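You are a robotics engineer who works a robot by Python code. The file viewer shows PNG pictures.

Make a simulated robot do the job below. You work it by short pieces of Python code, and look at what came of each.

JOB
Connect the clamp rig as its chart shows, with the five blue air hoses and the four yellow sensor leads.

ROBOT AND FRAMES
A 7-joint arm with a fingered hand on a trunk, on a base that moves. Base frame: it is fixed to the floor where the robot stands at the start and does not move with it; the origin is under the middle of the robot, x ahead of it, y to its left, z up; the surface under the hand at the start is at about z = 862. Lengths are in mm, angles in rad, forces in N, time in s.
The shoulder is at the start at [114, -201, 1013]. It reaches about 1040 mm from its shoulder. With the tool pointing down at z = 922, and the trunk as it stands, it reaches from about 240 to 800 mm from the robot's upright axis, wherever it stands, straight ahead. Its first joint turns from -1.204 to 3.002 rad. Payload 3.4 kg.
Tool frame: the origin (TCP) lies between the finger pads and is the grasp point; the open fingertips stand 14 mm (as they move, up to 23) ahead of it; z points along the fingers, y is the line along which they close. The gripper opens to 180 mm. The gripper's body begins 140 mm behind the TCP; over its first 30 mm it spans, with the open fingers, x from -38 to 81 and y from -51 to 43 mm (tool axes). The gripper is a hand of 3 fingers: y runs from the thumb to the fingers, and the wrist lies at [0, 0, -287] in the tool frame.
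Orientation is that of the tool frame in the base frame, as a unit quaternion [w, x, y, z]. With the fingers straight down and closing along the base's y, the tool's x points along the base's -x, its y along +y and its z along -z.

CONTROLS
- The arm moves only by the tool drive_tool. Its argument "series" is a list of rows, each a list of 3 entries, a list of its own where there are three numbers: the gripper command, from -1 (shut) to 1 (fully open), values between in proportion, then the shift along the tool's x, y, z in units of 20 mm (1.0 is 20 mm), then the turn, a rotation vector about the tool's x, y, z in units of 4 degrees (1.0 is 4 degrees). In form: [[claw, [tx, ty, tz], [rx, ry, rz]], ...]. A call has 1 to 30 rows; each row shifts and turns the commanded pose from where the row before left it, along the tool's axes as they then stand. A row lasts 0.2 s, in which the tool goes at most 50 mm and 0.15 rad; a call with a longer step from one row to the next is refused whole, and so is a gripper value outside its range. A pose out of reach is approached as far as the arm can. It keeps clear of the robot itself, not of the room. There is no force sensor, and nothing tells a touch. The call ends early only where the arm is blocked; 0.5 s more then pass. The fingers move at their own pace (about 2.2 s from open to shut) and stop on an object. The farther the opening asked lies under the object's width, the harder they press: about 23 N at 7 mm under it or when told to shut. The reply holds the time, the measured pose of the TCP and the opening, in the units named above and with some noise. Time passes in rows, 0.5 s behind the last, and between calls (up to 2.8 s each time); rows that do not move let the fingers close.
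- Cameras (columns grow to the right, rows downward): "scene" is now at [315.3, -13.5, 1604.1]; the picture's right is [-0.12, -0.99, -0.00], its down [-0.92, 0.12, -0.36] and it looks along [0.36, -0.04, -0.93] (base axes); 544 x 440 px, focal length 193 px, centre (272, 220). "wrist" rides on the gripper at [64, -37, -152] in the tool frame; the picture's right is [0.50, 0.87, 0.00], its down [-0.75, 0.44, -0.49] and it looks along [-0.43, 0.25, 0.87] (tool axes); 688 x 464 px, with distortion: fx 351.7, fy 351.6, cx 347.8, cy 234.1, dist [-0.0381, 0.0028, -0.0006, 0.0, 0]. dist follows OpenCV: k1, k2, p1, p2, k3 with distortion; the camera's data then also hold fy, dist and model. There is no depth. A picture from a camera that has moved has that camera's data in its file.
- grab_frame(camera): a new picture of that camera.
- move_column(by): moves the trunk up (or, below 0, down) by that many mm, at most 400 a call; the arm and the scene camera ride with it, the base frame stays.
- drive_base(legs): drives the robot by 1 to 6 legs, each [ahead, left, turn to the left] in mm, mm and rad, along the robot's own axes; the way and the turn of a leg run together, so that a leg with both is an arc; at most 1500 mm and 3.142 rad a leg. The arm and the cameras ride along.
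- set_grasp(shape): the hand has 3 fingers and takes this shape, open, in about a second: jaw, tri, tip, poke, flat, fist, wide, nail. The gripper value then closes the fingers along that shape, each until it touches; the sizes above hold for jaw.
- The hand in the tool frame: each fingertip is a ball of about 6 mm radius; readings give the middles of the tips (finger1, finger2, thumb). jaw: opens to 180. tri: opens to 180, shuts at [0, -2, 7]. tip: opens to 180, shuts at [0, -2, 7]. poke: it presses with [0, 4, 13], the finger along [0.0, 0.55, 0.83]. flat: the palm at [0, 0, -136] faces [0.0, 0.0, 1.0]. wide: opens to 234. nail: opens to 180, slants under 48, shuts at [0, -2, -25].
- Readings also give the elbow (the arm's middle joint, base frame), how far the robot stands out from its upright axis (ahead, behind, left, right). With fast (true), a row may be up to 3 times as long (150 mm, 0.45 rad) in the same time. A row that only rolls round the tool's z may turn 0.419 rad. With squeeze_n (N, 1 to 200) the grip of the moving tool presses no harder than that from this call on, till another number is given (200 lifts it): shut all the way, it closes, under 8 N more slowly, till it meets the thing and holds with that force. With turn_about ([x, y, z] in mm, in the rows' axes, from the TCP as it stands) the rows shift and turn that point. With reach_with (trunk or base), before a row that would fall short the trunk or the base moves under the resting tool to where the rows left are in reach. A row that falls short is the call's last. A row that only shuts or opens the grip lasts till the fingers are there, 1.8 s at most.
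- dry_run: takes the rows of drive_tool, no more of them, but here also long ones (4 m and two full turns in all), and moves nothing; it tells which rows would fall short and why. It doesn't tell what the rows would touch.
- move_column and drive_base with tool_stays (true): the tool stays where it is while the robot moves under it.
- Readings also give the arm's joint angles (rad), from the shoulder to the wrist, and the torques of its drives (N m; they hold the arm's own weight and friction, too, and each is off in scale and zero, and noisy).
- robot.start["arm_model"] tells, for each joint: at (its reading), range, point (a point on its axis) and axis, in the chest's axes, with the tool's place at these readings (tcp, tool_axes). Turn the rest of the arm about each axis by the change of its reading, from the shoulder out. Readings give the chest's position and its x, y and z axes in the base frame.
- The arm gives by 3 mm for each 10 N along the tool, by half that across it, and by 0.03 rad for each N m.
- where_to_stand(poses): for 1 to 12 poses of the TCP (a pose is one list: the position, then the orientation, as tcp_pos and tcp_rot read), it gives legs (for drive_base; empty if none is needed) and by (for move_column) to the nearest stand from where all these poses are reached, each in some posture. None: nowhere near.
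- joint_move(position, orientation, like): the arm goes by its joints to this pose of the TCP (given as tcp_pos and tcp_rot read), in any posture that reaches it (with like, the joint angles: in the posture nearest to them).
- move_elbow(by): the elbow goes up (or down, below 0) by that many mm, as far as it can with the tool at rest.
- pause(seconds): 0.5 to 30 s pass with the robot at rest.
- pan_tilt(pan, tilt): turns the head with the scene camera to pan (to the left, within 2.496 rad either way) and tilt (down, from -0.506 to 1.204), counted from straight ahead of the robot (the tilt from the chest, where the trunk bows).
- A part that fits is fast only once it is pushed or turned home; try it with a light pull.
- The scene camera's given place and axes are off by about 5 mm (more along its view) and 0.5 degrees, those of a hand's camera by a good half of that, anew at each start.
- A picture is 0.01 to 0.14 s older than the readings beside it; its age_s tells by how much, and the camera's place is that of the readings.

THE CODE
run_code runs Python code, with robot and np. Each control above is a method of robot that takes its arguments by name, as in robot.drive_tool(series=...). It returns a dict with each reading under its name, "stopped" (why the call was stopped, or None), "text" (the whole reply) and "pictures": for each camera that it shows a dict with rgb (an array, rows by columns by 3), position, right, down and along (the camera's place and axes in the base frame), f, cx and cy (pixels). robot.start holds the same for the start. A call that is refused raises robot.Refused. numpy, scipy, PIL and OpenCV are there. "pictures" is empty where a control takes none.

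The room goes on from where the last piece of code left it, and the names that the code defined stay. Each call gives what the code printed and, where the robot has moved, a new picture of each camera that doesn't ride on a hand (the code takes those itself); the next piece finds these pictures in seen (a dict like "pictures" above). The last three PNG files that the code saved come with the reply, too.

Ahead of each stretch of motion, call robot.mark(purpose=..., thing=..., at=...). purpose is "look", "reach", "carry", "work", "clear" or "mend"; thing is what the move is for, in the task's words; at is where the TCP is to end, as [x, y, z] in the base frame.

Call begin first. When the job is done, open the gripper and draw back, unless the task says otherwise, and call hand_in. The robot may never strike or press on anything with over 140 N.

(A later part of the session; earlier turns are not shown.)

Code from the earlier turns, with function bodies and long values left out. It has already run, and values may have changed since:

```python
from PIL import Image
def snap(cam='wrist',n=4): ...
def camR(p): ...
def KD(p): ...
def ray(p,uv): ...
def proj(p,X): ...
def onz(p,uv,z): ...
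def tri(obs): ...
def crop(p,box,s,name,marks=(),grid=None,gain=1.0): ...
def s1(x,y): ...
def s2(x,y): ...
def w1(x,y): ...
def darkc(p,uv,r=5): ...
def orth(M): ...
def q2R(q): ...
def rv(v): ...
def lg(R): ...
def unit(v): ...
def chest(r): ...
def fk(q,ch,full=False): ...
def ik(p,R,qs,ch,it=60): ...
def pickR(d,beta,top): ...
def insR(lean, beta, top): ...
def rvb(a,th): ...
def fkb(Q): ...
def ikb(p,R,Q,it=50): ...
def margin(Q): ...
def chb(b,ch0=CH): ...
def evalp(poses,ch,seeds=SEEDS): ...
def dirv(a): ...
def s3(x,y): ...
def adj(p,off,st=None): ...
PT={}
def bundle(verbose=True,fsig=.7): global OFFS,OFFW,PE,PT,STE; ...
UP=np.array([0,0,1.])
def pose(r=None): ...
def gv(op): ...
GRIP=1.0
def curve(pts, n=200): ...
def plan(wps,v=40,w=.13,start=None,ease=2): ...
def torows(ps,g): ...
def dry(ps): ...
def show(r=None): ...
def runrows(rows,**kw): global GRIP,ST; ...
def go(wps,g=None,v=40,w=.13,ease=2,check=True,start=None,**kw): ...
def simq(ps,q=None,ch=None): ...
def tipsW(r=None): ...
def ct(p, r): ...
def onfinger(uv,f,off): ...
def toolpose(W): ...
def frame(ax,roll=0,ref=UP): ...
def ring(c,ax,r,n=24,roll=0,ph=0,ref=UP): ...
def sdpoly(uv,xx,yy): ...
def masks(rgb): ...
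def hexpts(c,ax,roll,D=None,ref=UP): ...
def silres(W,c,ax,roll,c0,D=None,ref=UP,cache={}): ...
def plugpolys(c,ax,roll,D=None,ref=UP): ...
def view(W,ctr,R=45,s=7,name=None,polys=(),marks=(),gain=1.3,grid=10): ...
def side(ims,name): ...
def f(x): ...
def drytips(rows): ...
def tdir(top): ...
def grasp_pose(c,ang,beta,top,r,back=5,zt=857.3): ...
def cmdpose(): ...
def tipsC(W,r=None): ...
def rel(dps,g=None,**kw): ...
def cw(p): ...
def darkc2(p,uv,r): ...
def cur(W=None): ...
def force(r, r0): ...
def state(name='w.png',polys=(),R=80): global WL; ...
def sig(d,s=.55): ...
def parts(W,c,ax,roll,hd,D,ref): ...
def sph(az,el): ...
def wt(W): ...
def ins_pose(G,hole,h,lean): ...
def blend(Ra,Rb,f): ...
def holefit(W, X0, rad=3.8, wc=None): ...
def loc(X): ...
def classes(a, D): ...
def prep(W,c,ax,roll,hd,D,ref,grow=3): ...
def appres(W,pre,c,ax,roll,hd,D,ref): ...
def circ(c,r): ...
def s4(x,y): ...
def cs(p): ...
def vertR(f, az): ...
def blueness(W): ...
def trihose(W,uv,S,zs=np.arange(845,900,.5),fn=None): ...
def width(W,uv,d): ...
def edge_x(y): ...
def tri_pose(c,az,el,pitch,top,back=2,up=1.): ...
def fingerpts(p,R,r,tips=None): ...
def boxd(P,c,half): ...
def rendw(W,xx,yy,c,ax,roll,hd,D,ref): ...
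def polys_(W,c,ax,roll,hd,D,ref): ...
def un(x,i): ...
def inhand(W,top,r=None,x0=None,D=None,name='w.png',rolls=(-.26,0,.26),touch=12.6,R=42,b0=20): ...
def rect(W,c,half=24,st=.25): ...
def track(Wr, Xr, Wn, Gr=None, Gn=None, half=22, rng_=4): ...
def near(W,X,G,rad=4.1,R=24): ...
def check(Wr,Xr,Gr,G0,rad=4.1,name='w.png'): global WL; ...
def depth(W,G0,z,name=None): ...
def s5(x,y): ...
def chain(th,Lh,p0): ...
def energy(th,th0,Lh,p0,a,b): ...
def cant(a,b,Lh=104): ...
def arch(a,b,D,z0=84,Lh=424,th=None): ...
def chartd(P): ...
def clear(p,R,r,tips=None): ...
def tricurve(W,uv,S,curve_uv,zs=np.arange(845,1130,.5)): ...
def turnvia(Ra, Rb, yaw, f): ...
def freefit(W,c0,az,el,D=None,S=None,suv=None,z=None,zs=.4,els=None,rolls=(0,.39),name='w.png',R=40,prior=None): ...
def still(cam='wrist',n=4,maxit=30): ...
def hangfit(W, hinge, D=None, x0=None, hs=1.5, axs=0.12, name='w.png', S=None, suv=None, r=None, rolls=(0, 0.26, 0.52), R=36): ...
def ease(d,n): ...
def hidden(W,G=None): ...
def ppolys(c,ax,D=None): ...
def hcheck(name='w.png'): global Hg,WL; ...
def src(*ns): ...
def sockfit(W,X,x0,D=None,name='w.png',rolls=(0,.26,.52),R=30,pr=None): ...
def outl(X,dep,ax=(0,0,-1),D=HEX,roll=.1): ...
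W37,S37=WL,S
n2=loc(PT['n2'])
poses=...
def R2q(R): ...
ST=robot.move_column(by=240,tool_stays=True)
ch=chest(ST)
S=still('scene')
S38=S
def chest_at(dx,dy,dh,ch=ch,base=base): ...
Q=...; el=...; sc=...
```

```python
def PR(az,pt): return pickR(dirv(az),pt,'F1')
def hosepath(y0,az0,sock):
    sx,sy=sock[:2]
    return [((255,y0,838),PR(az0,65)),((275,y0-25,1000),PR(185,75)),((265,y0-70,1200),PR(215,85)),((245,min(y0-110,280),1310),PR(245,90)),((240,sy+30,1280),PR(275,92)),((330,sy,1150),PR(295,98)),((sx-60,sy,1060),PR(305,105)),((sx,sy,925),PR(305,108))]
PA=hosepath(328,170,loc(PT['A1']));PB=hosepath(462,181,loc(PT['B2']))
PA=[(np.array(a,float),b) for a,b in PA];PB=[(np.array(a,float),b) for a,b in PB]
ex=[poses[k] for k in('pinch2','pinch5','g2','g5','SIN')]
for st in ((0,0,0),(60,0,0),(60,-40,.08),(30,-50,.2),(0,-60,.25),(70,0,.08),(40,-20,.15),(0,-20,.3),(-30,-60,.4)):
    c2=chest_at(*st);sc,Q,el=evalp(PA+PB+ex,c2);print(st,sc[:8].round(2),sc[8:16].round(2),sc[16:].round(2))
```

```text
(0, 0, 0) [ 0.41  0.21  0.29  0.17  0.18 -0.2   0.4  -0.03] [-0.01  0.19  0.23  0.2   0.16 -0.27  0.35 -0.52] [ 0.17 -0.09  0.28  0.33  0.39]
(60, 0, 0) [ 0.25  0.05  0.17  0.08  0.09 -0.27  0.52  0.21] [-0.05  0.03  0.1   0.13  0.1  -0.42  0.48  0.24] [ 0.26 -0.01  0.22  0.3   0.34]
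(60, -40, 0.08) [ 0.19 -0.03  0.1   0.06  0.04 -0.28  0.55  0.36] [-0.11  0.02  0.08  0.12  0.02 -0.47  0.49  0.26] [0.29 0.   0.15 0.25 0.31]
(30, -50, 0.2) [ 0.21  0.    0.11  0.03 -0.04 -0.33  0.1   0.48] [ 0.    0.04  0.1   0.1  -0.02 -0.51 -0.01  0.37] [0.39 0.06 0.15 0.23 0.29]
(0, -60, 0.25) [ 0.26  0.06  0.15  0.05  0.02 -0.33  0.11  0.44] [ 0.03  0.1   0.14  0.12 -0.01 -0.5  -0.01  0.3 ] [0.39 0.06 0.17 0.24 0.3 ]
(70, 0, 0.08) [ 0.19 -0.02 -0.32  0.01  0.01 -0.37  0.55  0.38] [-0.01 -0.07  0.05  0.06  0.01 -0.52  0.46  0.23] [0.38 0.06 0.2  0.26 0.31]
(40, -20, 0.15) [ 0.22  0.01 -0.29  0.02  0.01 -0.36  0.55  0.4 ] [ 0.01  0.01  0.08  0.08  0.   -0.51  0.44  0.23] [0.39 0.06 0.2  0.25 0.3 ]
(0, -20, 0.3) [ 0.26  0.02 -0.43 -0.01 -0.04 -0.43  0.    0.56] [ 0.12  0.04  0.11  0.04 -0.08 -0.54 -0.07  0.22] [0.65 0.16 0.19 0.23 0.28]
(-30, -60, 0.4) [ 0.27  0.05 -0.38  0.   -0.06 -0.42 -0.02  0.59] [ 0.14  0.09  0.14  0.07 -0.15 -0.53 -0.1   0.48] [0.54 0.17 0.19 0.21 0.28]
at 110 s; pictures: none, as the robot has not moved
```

```python
c2=chest_at(55,6,0)
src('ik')
sc,Q,el=evalp(PA,c2)
for a,b,c in zip(sc,Q,el): print(round(a,2),b,c.round(0))
ps=plan(PA[1:],start=PA[0]);out=simq(ps,Q[0],c2)
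for (p,R),(q,e,el) in zip(ps,out): print(p.round(0),q,round(float(e),1),round(float(margin(q)),2))
```

```text
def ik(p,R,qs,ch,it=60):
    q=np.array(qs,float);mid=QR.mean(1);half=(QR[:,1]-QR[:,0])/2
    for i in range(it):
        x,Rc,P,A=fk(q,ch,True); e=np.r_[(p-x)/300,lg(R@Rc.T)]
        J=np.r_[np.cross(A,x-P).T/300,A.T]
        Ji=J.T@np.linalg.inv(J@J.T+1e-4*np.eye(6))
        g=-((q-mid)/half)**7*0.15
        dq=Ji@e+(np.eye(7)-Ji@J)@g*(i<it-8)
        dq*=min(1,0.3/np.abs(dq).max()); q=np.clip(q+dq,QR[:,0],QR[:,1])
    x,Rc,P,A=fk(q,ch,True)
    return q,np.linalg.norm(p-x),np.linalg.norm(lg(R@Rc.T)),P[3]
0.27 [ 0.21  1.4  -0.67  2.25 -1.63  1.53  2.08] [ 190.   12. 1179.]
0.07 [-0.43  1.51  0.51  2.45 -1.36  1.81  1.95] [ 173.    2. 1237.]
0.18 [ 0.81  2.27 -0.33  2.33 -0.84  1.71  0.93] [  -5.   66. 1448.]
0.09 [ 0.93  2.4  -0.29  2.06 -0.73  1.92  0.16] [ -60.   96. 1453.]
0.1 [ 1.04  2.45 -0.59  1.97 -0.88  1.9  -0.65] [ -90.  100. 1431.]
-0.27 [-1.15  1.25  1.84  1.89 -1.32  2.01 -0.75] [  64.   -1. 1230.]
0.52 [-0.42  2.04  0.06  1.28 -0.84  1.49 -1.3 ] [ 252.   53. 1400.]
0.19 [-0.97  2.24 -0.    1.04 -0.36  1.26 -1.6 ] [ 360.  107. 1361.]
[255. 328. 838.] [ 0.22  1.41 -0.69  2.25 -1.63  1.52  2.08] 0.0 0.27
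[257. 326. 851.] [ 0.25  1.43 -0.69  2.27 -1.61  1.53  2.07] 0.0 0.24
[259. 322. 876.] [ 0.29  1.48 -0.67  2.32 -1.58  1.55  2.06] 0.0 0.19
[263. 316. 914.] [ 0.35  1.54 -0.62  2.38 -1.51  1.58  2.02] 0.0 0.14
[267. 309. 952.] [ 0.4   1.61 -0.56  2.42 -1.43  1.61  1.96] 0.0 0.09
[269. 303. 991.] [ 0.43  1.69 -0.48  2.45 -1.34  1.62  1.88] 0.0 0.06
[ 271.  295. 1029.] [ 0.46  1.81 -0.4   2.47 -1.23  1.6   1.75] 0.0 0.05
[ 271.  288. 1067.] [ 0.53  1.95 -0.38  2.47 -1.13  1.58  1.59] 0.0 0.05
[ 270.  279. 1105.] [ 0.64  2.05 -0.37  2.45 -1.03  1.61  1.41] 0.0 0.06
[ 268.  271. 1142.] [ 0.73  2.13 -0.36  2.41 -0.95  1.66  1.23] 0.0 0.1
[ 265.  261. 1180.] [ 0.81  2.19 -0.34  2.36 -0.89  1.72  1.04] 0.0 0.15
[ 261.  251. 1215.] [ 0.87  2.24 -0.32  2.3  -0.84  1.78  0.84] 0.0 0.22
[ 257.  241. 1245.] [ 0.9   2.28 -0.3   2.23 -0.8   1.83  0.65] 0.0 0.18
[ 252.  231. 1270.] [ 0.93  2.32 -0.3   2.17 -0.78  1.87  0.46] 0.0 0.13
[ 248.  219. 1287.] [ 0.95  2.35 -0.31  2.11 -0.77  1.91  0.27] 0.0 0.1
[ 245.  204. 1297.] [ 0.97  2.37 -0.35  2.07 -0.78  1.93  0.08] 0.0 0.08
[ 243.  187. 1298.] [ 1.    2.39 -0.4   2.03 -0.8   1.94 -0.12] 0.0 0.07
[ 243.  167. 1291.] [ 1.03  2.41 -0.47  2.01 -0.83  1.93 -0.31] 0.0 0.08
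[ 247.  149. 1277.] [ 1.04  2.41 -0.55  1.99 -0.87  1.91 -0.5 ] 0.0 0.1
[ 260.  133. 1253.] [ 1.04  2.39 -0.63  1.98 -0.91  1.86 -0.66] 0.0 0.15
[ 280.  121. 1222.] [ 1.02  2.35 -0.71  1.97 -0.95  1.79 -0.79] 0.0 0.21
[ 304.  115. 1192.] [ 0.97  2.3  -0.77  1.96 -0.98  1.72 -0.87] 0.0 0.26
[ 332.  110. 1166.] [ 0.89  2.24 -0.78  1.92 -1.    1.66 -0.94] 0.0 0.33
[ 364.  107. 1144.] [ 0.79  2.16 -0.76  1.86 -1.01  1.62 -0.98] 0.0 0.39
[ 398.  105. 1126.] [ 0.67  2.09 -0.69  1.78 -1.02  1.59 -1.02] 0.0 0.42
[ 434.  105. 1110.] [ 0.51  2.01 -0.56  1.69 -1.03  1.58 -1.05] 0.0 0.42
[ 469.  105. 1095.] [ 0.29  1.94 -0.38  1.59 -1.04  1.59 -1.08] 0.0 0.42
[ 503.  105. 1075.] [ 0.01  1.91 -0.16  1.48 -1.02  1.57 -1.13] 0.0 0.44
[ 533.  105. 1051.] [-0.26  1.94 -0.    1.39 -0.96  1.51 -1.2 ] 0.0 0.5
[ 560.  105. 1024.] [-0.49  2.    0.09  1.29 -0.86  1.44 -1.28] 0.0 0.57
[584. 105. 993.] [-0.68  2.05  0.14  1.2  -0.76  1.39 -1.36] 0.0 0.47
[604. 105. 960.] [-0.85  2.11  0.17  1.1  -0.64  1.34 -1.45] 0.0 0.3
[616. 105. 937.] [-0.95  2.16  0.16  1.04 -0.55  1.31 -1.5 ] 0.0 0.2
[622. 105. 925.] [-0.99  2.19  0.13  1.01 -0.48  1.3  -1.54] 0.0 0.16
at 110 s; pictures: none, as the robot has not moved
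```

```python
ST=robot.drive_base(legs=[[55,0,0]],tool_stays=True);show();print({k:ST[k] for k in ST if 'chest' in k or 'trunk' in k or 'robot' in k or 'head' in k})
WL=still();S=still('scene');W39,S39=WL,S
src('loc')
for W_ in (W37,WL):
    for k in ('A1','B1','A2','B2','COUT','CIN','SOUT','SIN'):
        try: r=holefit(W_,loc(PT[k]));print(k,(r[0]-loc(PT[k]))[:2],round(r[1],2),r[2],end=' | ')
        except Exception as e: print(k,'x',end=' ')
    print()
```

```text
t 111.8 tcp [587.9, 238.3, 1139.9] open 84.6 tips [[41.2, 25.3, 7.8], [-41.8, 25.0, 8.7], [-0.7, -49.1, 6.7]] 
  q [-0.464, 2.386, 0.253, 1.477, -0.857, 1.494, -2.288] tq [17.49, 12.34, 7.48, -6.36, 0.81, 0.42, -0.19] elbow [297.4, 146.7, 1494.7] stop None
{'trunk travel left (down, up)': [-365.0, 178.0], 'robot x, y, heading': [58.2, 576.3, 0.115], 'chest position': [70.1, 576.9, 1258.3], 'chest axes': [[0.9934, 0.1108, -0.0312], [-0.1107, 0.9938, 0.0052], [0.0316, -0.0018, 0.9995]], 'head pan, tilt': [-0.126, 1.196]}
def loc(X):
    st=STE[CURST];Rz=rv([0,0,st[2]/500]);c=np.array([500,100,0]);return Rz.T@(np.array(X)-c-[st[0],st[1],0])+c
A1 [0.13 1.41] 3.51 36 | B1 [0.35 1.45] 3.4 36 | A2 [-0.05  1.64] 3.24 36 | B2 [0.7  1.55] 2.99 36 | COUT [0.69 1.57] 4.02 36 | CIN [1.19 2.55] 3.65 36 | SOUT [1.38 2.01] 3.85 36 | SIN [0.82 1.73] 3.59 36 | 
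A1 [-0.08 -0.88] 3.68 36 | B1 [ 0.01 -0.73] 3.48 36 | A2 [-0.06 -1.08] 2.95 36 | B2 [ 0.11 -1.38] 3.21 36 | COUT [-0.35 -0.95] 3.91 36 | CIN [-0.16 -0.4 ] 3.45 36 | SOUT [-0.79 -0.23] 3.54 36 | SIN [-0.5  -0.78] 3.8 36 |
at 112 s; pictures: scene
```

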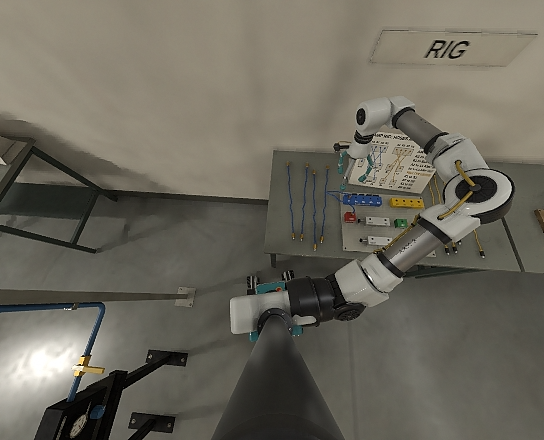

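```python
p0,R0=pose();pg,Rg=grasp_pose(n2,170,63,'F1',15.1,back=-1,zt=857.8)
wps=[((510,280,1140),turnvia(R0,Rg,-215,.35)),((430,303,1080),turnvia(R0,Rg,-215,.7)),(pg+[0,0,110],turnvia(R0,Rg,-215,.95)),(pg+[0,0,30],Rg)]
ps=plan(wps,w=.145);print(len(ps),dry(ps))
LOOP1=np.array([(521,171,987),(530,206,1023),(549,252,1040),(570,266,1030),(595,287,1016),(614,290,994),(637,268,949),(644,231,940),(638,186,924)],float)
def dloop(p,R,r,Lp):
    P=fingerpts(p,R,r);t=np.linspace(0,len(Lp)-1,80);Ld=np.array([np.interp(t,np.arange(len(Lp)),Lp[:,i]) for i in range(3)]).T
    return round(float((np.linalg.norm(P[:,None,:3]-Ld[None],axis=2)-P[:,3:4]).min()-3),0)
print([dloop(p,R,35,LOOP1) for p,R in ps],dloop(pg,Rg,20,LOOP1))
print([round(float(margin(q)),2) for q,e,el in simq(ps)])
```

```text
30 every row is in reach
fingertips at the last pose, as now bent (base frame): [[347.0, 317.0, 912.0], [418.0, 347.0, 879.0], [404.0, 263.0, 879.0]]
[87.0, 87.0, 87.0, 87.0, 88.0, 88.0, 84.0, 81.0, 79.0, 77.0, 77.0, 78.0, 80.0, 84.0, 88.0, 87.0, 85.0, 84.0, 83.0, 81.0, 76.0, 72.0, 70.0, 68.0, 63.0, 62.0, 66.0, 60.0, 49.0, 41.0] 25.0
[0.22, 0.24, 0.27, 0.29, 0.31, 0.32, 0.33, 0.34, 0.35, 0.35, 0.35, 0.34, 0.33, 0.33, 0.32, 0.31, 0.3, 0.29, 0.29, 0.29, 0.29, 0.29, 0.3, 0.32, 0.33, 0.35, 0.37, 0.38, 0.38, 0.36]
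at 112 s; pictures: scene
```

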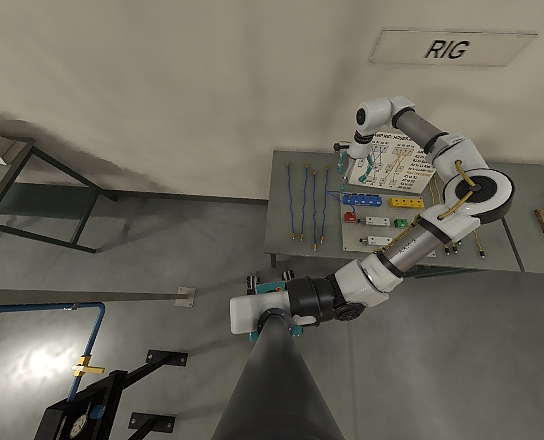

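```python
robot.mark(purpose='reach',thing='second blue hose, near plug',at=pg.tolist())
go(wps,g=lambda f:gv(84-52*min(1,f*1.3)),w=.145,check=False)
WL=still();F=freefit(WL,n2,170,0,z=858.2,els=1.5,name='c.png');print(F['c'],F['az'])
Image.fromarray(WL['rgb']).resize((1376,928),Image.LANCZOS).save('a.png')
```

```text
t 118.3 tcp [391.7, 306.9, 897.1] open 33.0 tips [[19.8, 11.1, 6.2], [-19.5, 11.3, 7.0], [-0.2, -21.7, 6.7]] 
  q [-0.744, 2.295, 0.047, 1.944, -0.848, 1.016, 1.592] tq [17.25, 10.09, 5.62, -2.23, 0.5, 0.58, -0.1] elbow [339.1, 120.0, 1418.7] stop None
  rows 29 err [-0.72 -0.33 -0.81] [ 0.02 -0.15 -0.12]
  fit [397.57, 311.82, 858.28, 168.73, 0.88, -0.68, -0.04, -0.04] 0.0336
  fit [397.57, 311.81, 858.28, 168.72, 0.89, -0.67, -0.05, -0.03] 0.0339
[397.57 311.82 858.28] 168.72626563731527
at 118 s; pictures: scene, c.png, a.png
```

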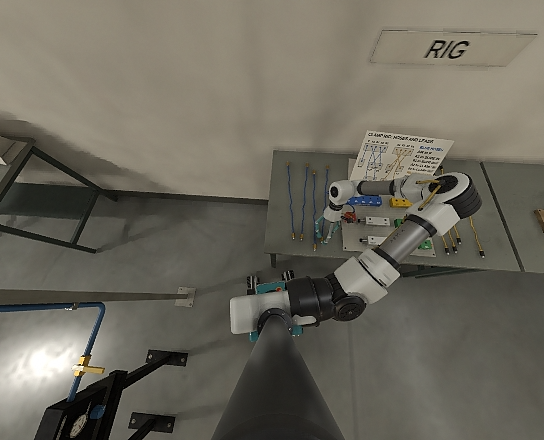

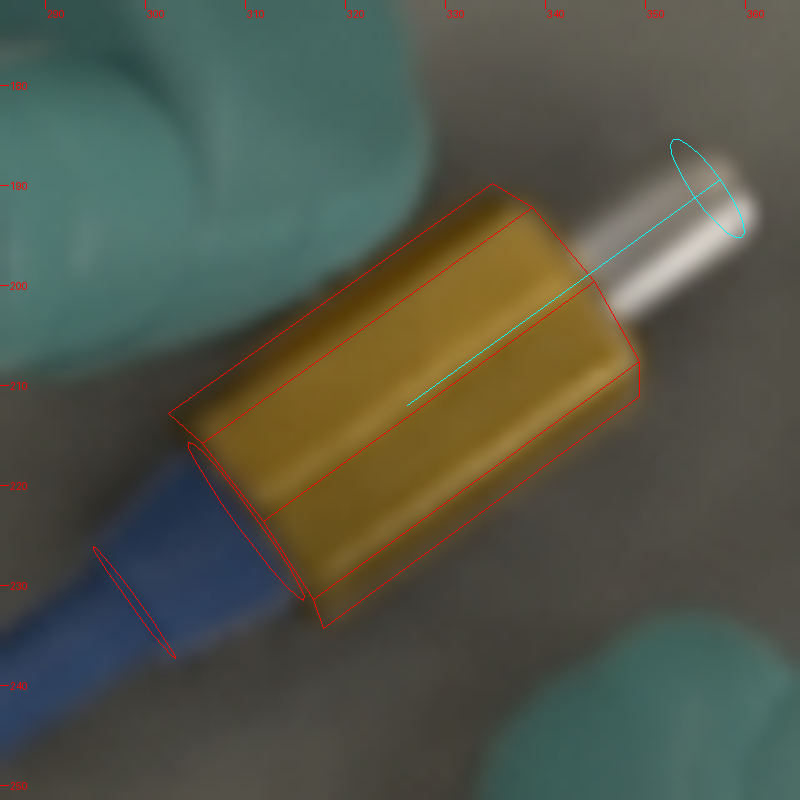

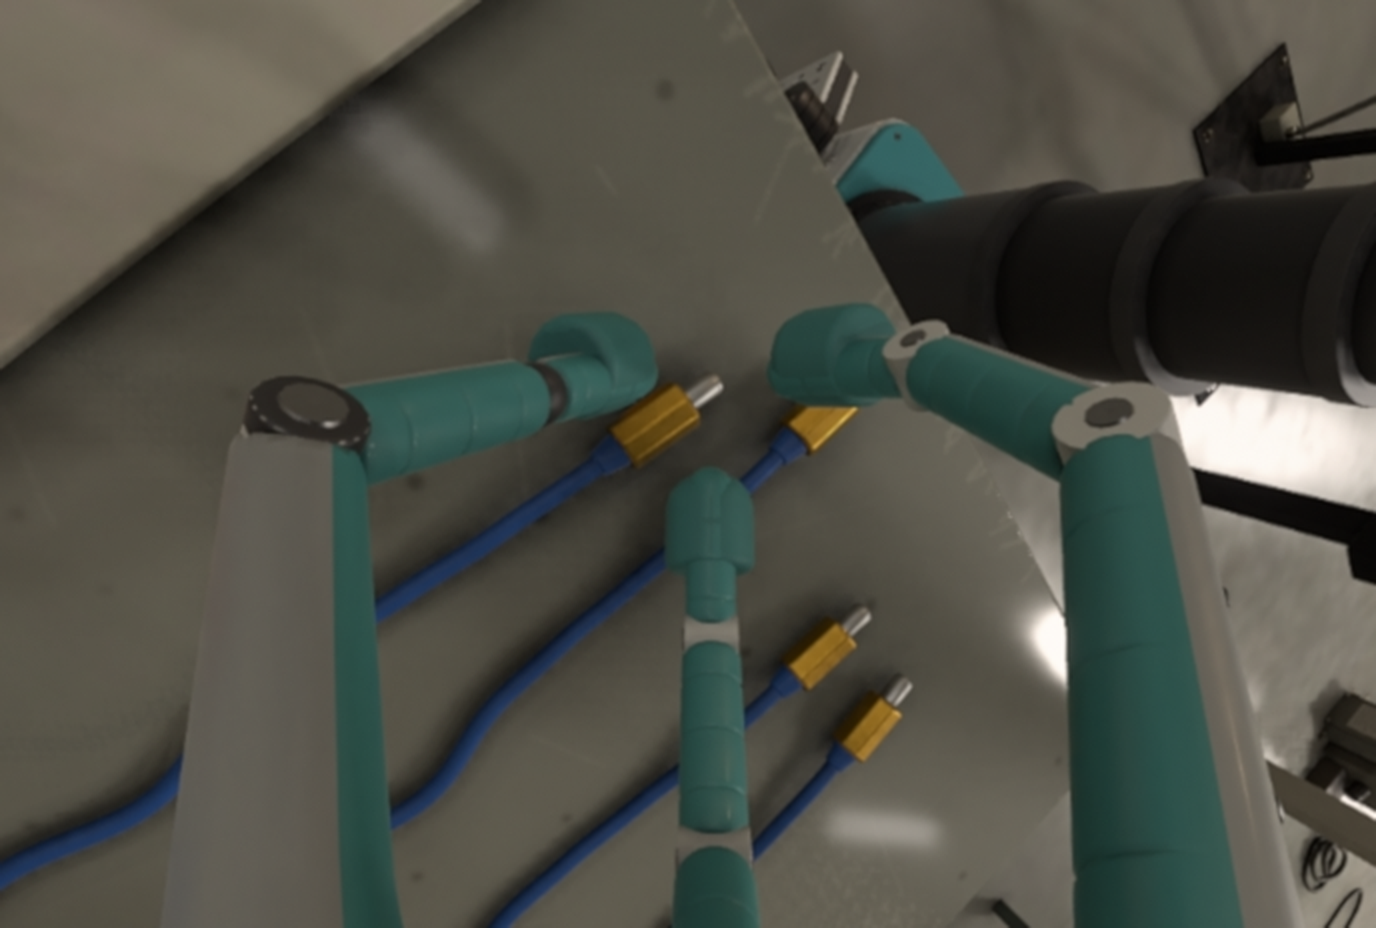

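```python
def pinch(F,pitch=63,back=-1,zt=857.9,sq=5,rr=15.1,op=28):
    pg,Rg=grasp_pose(F['c'],F['az'],pitch,'F1',rr,back=back,zt=zt);st=cur(WL)
    ps=plan([(pg+[0,0,12],Rg),(pg+[0,0,1.0],Rg)],v=16,start=st,ease=1);rows=torows(ps,gv(op))
    rows+=[[-1,(Rg.T@[0,0,-.5]/20).tolist(),[0,0,0]],[-1,(Rg.T@[0,0,-.5]/20).tolist(),[0,0,0]],[-1,[0,0,0],[0,0,0]]]
    runrows(rows,squeeze_n=sq);show();return pg,Rg
pg,Rg=pinch(F)
im=state('c.png',R=60)
```

```text
t 120.5 tcp [394.1, 314.5, 869.0] open 13.1 tips [[8.9, 4.9, 7.1], [-12.5, 8.6, 6.5], [0.1, -12.2, 7.2]] 
  q [-0.841, 2.311, 0.075, 1.916, -0.841, 0.951, 1.6] tq [16.48, 9.6, 5.31, -2.49, 0.34, 0.08, -0.11] elbow [357.1, 127.6, 1402.5] stop None
tool [394.42 313.89 867.34] tipsW [[382.3, 316.1, 865.6], [399.9, 326.8, 858.6], [394.5, 303.1, 858.2]] radii [10.16 15.17 12.2 ] seps [21.7, 19.2, 24.3]
at 121 s; pictures: scene, c.png
```

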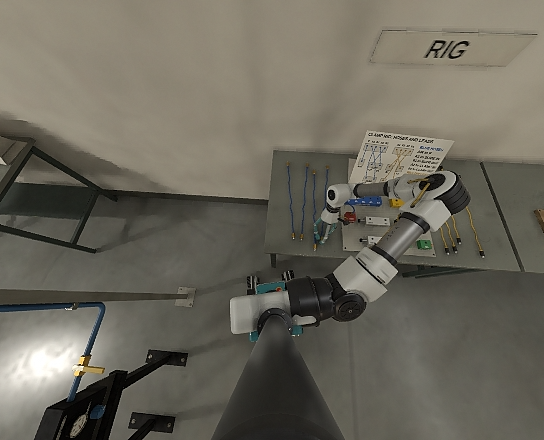

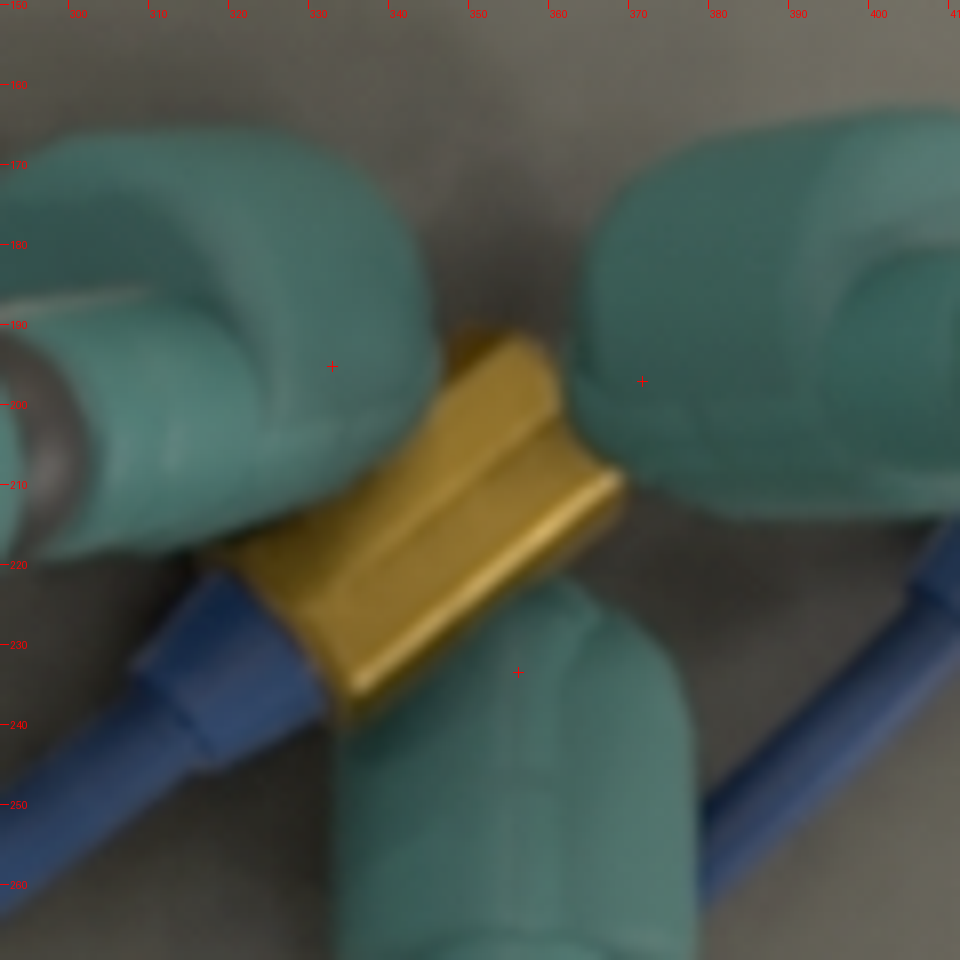

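```python
def drag(y,over=48,dyaw=6,op=34,L=23.6):
    p,R=pose();ft=np.array(ST['fingertips'])@R.T+p;m=(ft[1]+ft[2])/2
    d=np.array([edge_x(y)-over-L/2-1-m[0],y-m[1],0]);R2=rv([0,0,np.radians(dyaw)])@R
    robot.mark(purpose='carry',thing=THING,at=(p+d).tolist())
    ps=plan([(p+d*.15+[0,0,4],R),(p+d*.8+[0,0,4],R2),(p+d+[0,0,-3],R2)],v=28);rows=torows(ps,-1)
    rows+=[[gv(op),[0,0,0],[0,0,0]]]
    runrows(rows);show()
THING='second blue hose, near plug'
drag(306)
WL=still();S=still('scene');print(WL['d'],WL['it'])
Image.fromarray(WL['rgb']).resize((1376,928),Image.LANCZOS).save('a.png')
```

```text
t 124.2 tcp [242.4, 304.1, 864.2] open 32.9 tips [[19.6, 12.1, 7.1], [-20.2, 12.0, 8.2], [-0.1, -23.8, 7.3]] 
  q [-0.681, 2.258, -0.185, 2.295, -1.173, 0.757, 1.789] tq [12.37, 10.15, 4.15, 0.18, 0.38, 0.42, -0.09] elbow [321.0, 106.3, 1419.5] stop None
2.313571937973336 2
at 124 s; pictures: scene, a.png
```

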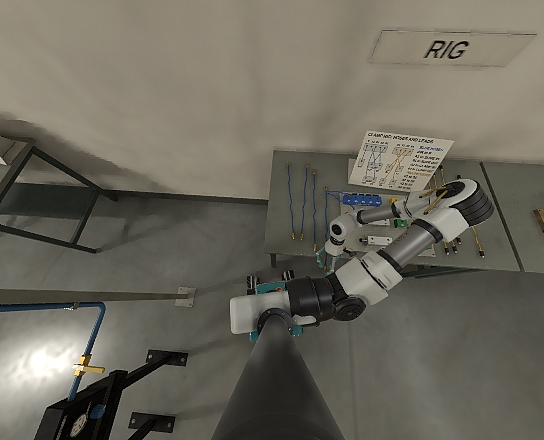

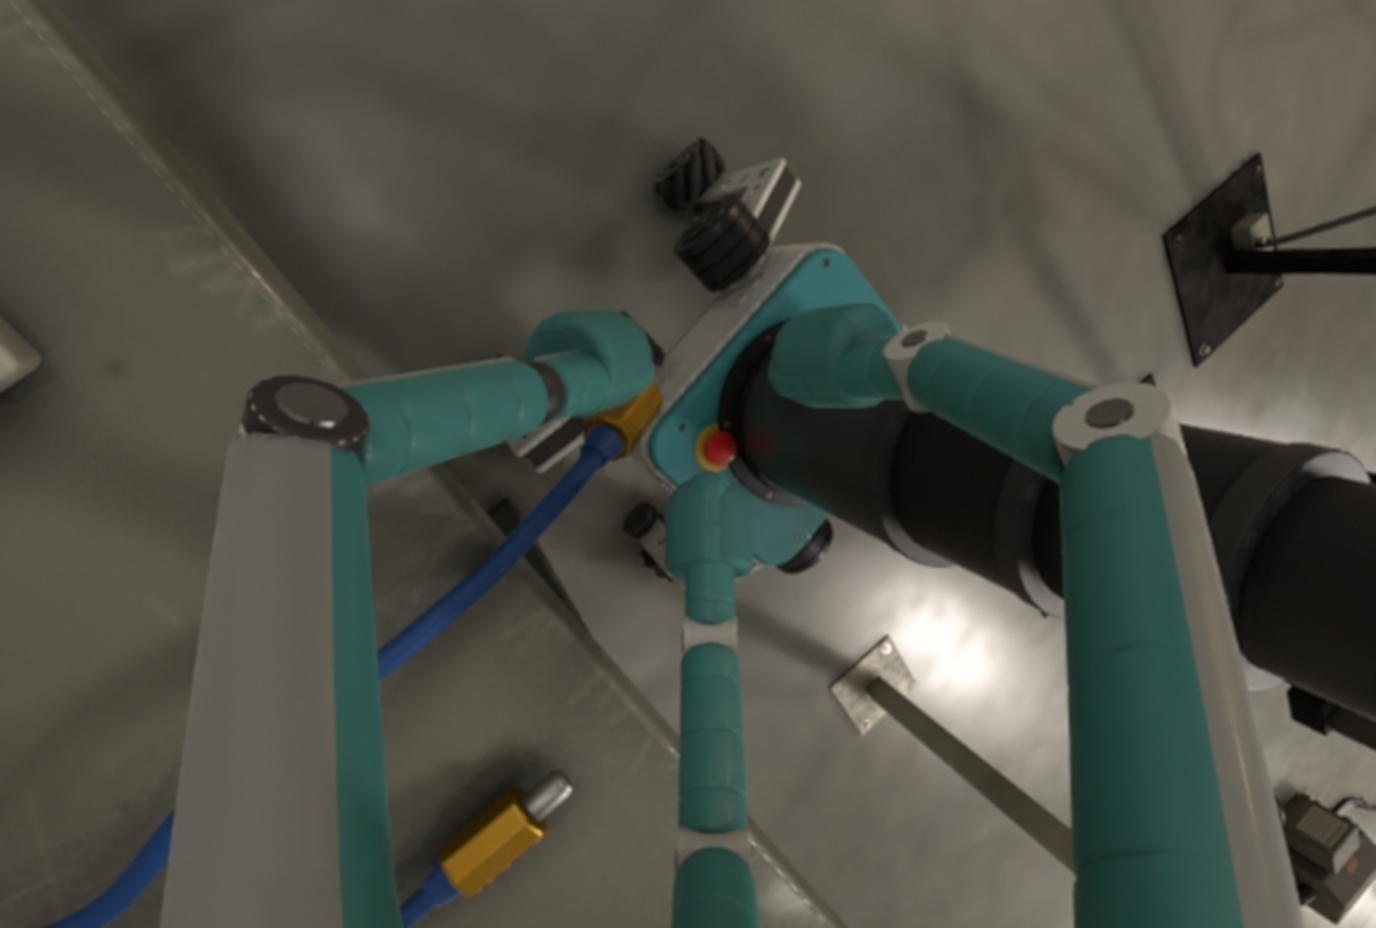

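```python
Wc=cw(WL);W40=WL
for uv in [(302,220),(312,208)]:
    print([onz(Wc,uv,z).round(1).tolist() for z in (850,840,830,820)])
print('edge',onz(Wc,(255,277),854),onz(Wc,(200,208),851),onz(Wc,(330,365),851),edge_x(306))
c0=onz(Wc,(312,208),832)
F=freefit(WL,c0,175,-45,name='c.png');print(F['c'],F['az'],F['el'],'hinge',F['c']-F['ax']*19.9)
view(cs(S),F['c'],25,16,'b.png',gain=1.4)
```

```text
[[263.2, 293.6, 850.0], [262.5, 297.1, 840.0], [261.8, 300.7, 830.0], [261.1, 304.2, 820.0]]
[[255.4, 292.5, 850.0], [254.3, 295.9, 840.0], [253.1, 299.4, 830.0], [251.9, 302.9, 820.0]]
edge [298.98 297.45 854.  ] [293.87 256.67 851.  ] [307.21 370.54 851.  ] 306.736
  fit [251.05, 305.41, 812.78, 173.75, -36.61, 0.05, -0.33, 0.22] 0.0396
  fit [251.17, 305.0, 813.57, 174.19, -37.01, 0.64, -0.37, 0.22] 0.0384
[251.17 305.   813.57] 174.193007954 -37.010600179490524 hinge [266.98 303.39 825.55]
at 124 s; pictures: c.png, b.png
```

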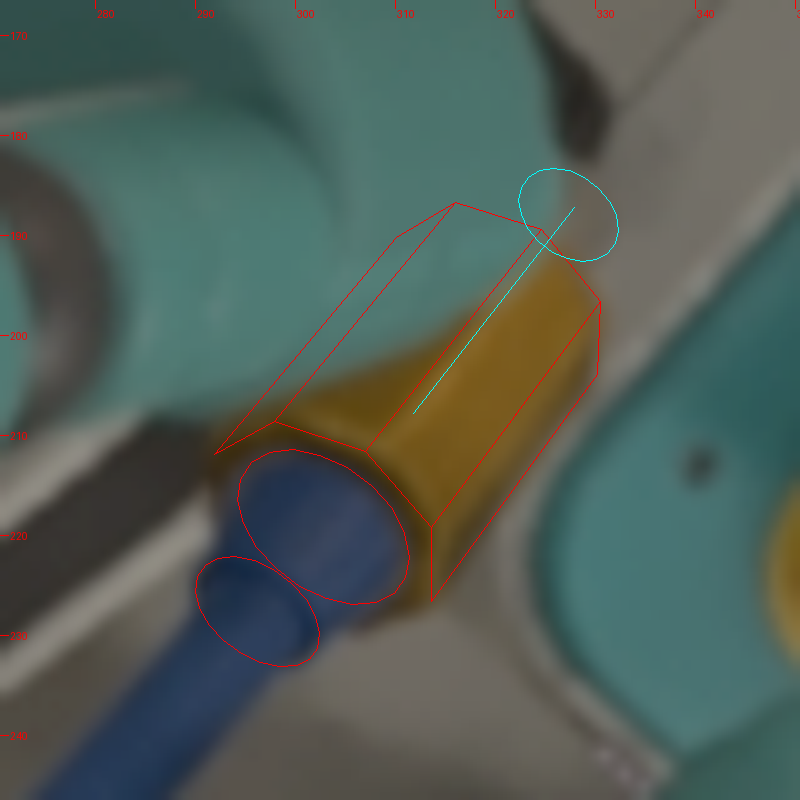

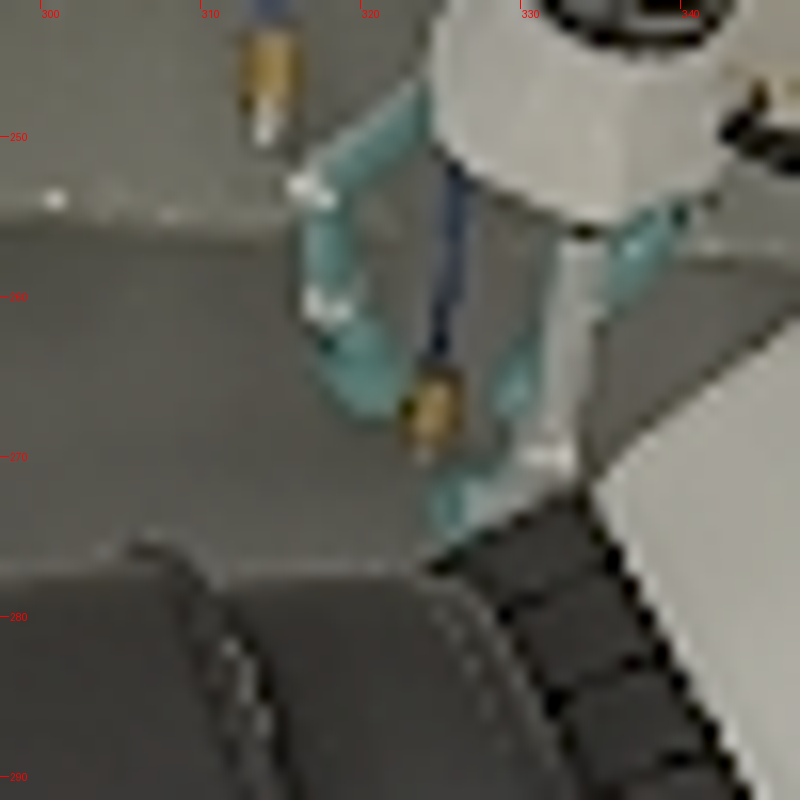

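```python
def brassc(S,uv,R=3.5):
    a=S['rgb'].astype(float);w=np.clip(a[...,0]-a[...,2]-22,0,None)*(a[...,1]>.55*a[...,0]);yy,xx=np.mgrid[:a.shape[0],:a.shape[1]];uv=np.array(uv,float)
    for i in range(4):
        m=w*(np.hypot(xx-uv[0],yy-uv[1])<R);uv=np.array([(m*xx).sum(),(m*yy).sum()])/m.sum()
    return uv
F3=freefit(WL,onz(Wc,(246,422),858.2),172,0,z=858.2,els=1.5,name=None,rolls=(0,));print(F3['c'],loc(PT['n3']))
Sc=cs(S);off=brassc(S,proj(Sc,F3['c']))-proj(Sc,F3['c']);u=brassc(S,(324.6,267.1));print('off',off,'plug',u,proj(Sc,F['c']))
print(tri([(Wc,proj(Wc,F['c'])),(Sc,u-off)]),tri([(Wc,proj(Wc,F['c'])),(Sc,u)]))
F=freefit(WL,F['c']+[0,0,8],175,-42,S=S,suv=u-off,name='c.png');print(F['c'],F['az'],F['el'],'hinge',F['c']-F['ax']*19.9)
```

```text
fit [356.83, 351.52, 858.21, 174.77, -0.26, -0.03, -0.63, 0.53] 0.0875
[356.83 351.52 858.21] [356.05 352.81 858.53]
off [-0.3   0.22] plug [324.61 267.34] [323.8  267.06]
(array([250.93, 301.69, 821.66]), [1.285777941346152, 1.2857779413462156]) (array([250.4 , 302.67, 818.62]), [1.4784848519596678, 1.478484851959616])
  fit [251.47, 303.96, 816.4, 174.11, -37.27, 0.06, -0.46, 0.27] 0.0439
  fit [251.47, 303.96, 816.4, 174.11, -37.27, 0.84, -0.46, 0.27] 0.0439
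[251.47 303.96 816.4 ] 174.11048007714723 -37.27221735476614 hinge [267.22 302.34 828.46]
at 124 s; pictures: c.png
```

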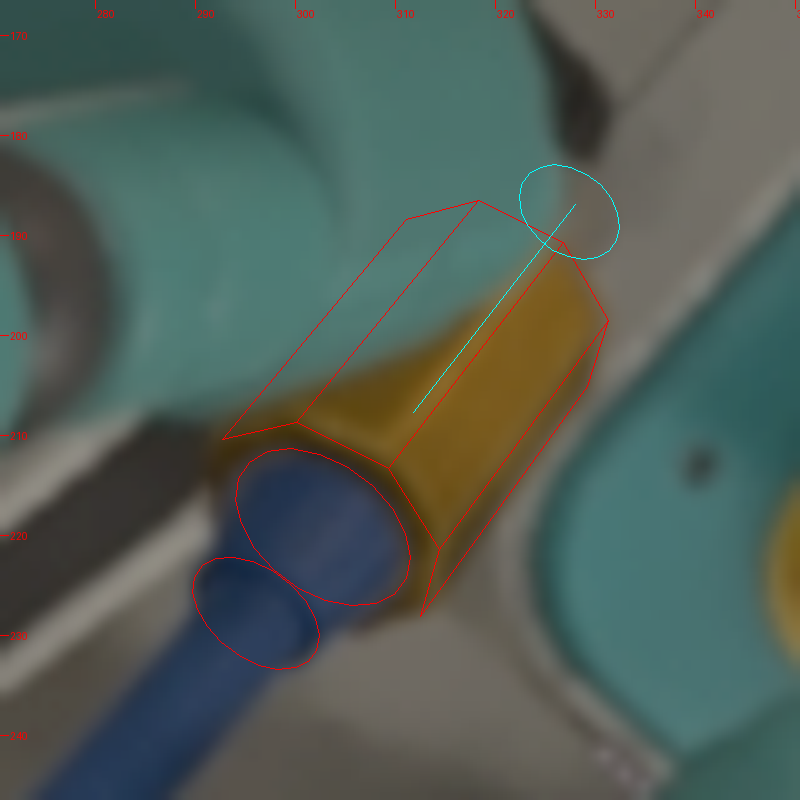

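```python
c=np.array([251.2,303.2,818.5])
for pt in (58,62,66,70,74):
    pg,Rg=tri_pose(c,174,-38,pt,'F1',back=1.5,up=.5);print(pt,pg,clear(pg,Rg,21),clear(pg,Rg,12.6),[round(float(margin(q)),2) for q,e,el in simq([(pg,Rg)])])
E=[onz(Wc,uv,851) for uv in [(20,22),(100,112),(200,218),(290,318),(400,440)]];print([(e.round(1).tolist(),round(edge_x(e[1]),1)) for e in E])
view(Wc,(240,260),60,7,'c.png',polys=[(np.array([[edge_x(y),y,851] for y in range(200,400,10)]),'red'),(np.array([[edge_x(y),y,826] for y in range(200,400,10)]),'cyan')],gain=1.8)
```

```text
58 [255.92 302.7  826.01] {'table': -5.7} {'table': -3.2} [0.23]
62 [255.48 302.75 826.26] {'table': -2.3} {'table': 1.0} [0.28]
66 [255.02 302.8  826.49] {'table': 1.7} {'table': 4.9} [0.28]
70 [254.55 302.85 826.68] {'table': 5.6} {'table': 8.8} [0.23]
74 [254.07 302.9  826.83] {'table': 9.2} {'table': 12.6} [0.18]
[([291.7, 168.7, 851.0], np.float64(296.7)), ([294.3, 204.9, 851.0], np.float64(299.4)), ([297.0, 259.9, 851.0], np.float64(303.4)), ([302.7, 329.2, 851.0], np.float64(308.4)), ([314.4, 461.8, 851.0], np.float64(318.1))]
at 124 s; pictures: c.png
```

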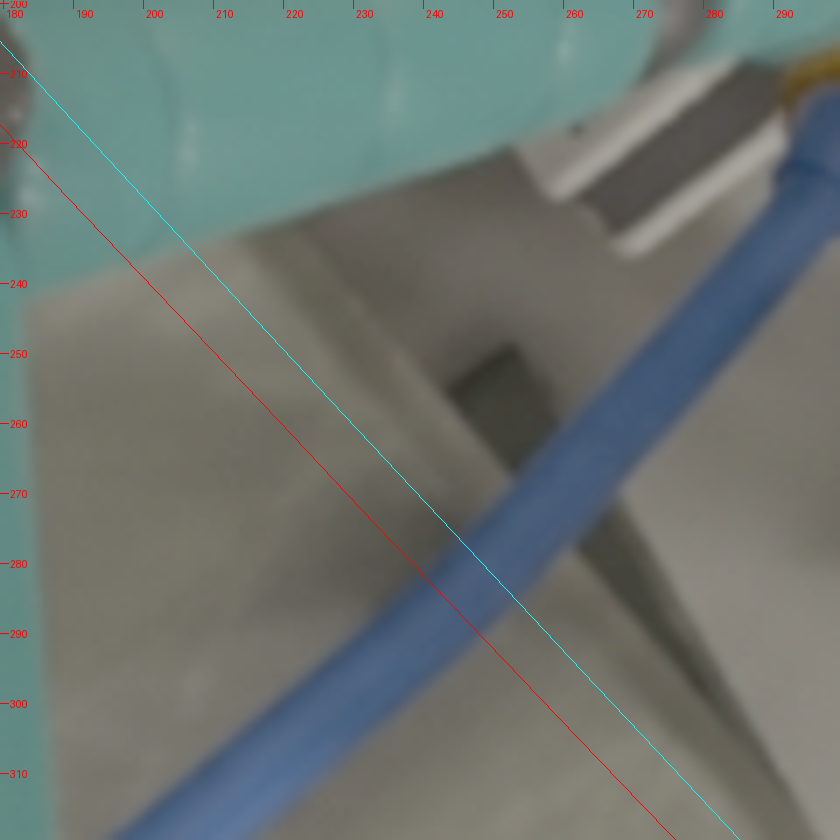

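```python
def edge_x(y): return 278.5+0.073*(y+26)
pg,Rg=tri_pose(c,174,-38,72,'F1',back=1.5,up=.5)
robot.mark(purpose='reach',thing=THING,at=pg.tolist())
go([(pg+[-3,0,16],Rg),(pg,Rg)],g=gv(30),v=16,ease=1,start=cur(WL),check=False)
WL=still();S=still('scene');print(WL['d'],WL['it'])
F=freefit(WL,c,174,-38,name='c.png');print(F['c'],F['az'],F['el']);ft=tipsC(WL)
def rep(F,W=None):
    ft=tipsC(W or WL);print('along',((ft-F['c'])@F['ax']).round(1),'dist',np.linalg.norm(np.cross(ft-F['c'],F['ax']),axis=1).round(1),'centre off',F['c']-ft.mean(0))
rep(F);print(tri([(cw(W40),proj(cw(W40),c)),(cw(WL),proj(cw(WL),F['c']))]))
view(cs(S),F['c'],25,16,'b.png',gain=1.4)
```

```text
t 125.4 tcp [254.8, 302.9, 826.6] open 29.0 tips [[18.2, 11.1, 7.0], [-18.7, 10.8, 6.8], [-0.1, -21.5, 6.0]] 
  q [-0.784, 2.323, -0.168, 2.321, -1.421, 0.538, 2.037] tq [13.05, 9.79, 2.94, 0.89, 0.28, 0.32, -0.06] elbow [347.7, 125.1, 1413.1] stop None
  rows 4 err [ 0.49  0.03 -0.16] [0.06 0.15 0.07]
4.687248888294789 0
  fit [252.71, 301.73, 822.36, 174.99, -38.68, 0.04, -0.23, 0.14] 0.052
  fit [252.72, 301.71, 822.39, 175.03, -38.7, 0.83, -0.23, 0.13] 0.0526
[252.71 301.73 822.36] 174.98516313211064 -38.67678038483273
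along [12.6 -5.3 -5.5] dist [16.4 22.5 20.2] centre off [-0.6  -1.38  1.51]
(array([252.87, 299.  , 829.73]), [0.42183500881783936, 0.42183500881775543])
at 125 s; pictures: scene, c.png, b.png
```

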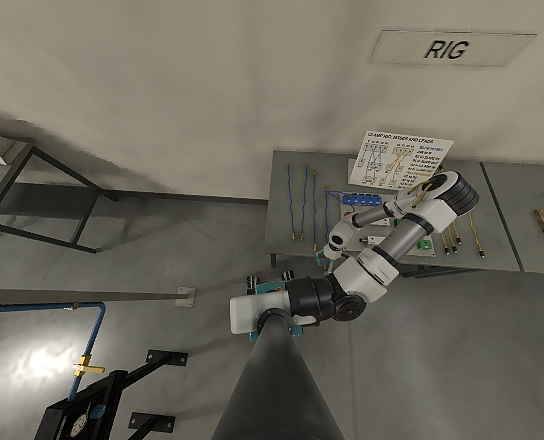

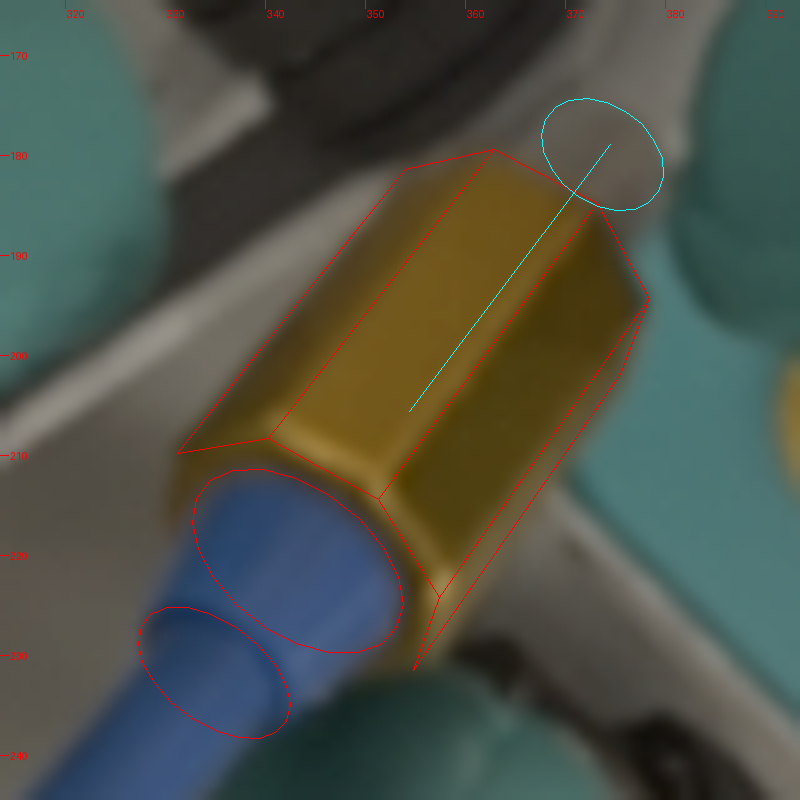

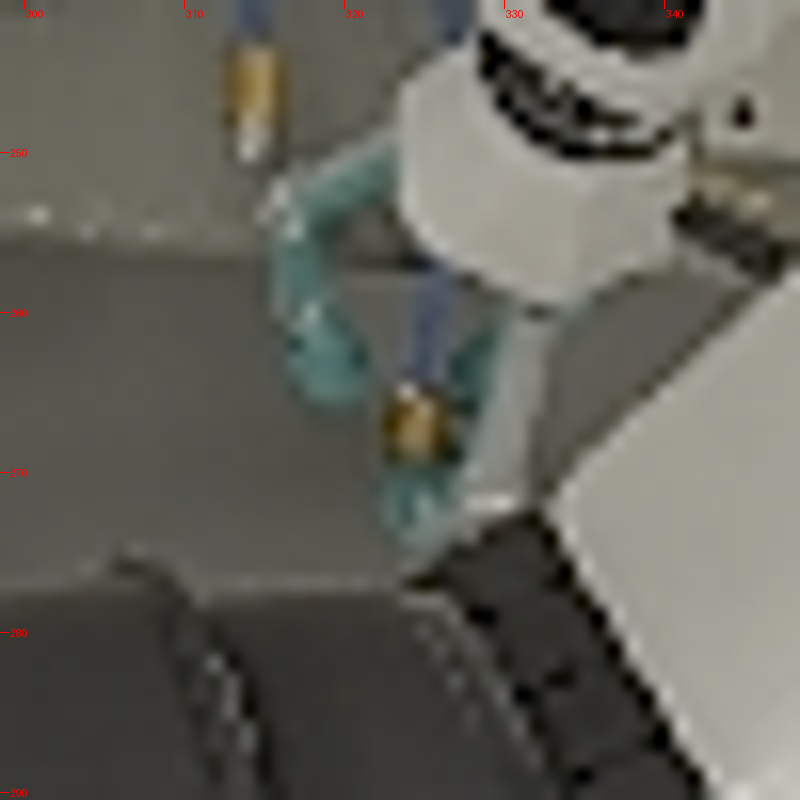

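```python
def trishut(F,back=1.5,up=1.,sq=6,W=None):
    ft=tipsC(W or WL);u,v=frame(F['ax'],0,UP);d=F['c']-back*F['ax']+up*u-ft.mean(0);print('shift',d)
    rel([d*.6,d*.4,[0,0,0],[0,0,0]],g=[GRIP,-1,-1,-1],squeeze_n=sq)
trishut(F)
WL=still();G=inhand(WL,'F1',name='c.png',b0=28)
```

```text
shift [-0.06 -1.43  3.23]
t 126.7 tcp [254.9, 301.8, 830.0] open 13.4 tips [[12.6, 7.1, 7.8], [-10.5, 5.9, 6.3], [-0.6, -11.8, 7.7]] 
  q [-0.768, 2.318, -0.18, 2.327, -1.417, 0.543, 2.026] tq [12.92, 9.68, 2.86, 1.19, 0.37, 0.42, -0.16] elbow [345.4, 122.3, 1414.6] stop None
  fit [0.5, -0.27, -0.61, 27.93, -4.9, -0.17, -0.18, -0.09] 0.0746 [12.24 11.77 11.43] tip [11.33  3.57 28.45]
  fit [0.52, -0.25, -0.6, 28.06, -4.89, -0.17, -0.18, -0.09] 0.0742 [12.21 11.75 11.45] tip [11.38  3.61 28.44]
  fit [0.52, -0.26, -0.6, 28.02, -4.89, 0.61, -0.18, -0.09] 0.0742 [12.23 11.75 11.44] tip [11.36  3.6  28.45]
centre [ 0.84 -0.16  7.78] axis [0.45 0.16 0.88] tip [11.36  3.6  28.45]
at 127 s; pictures: scene, c.png
```

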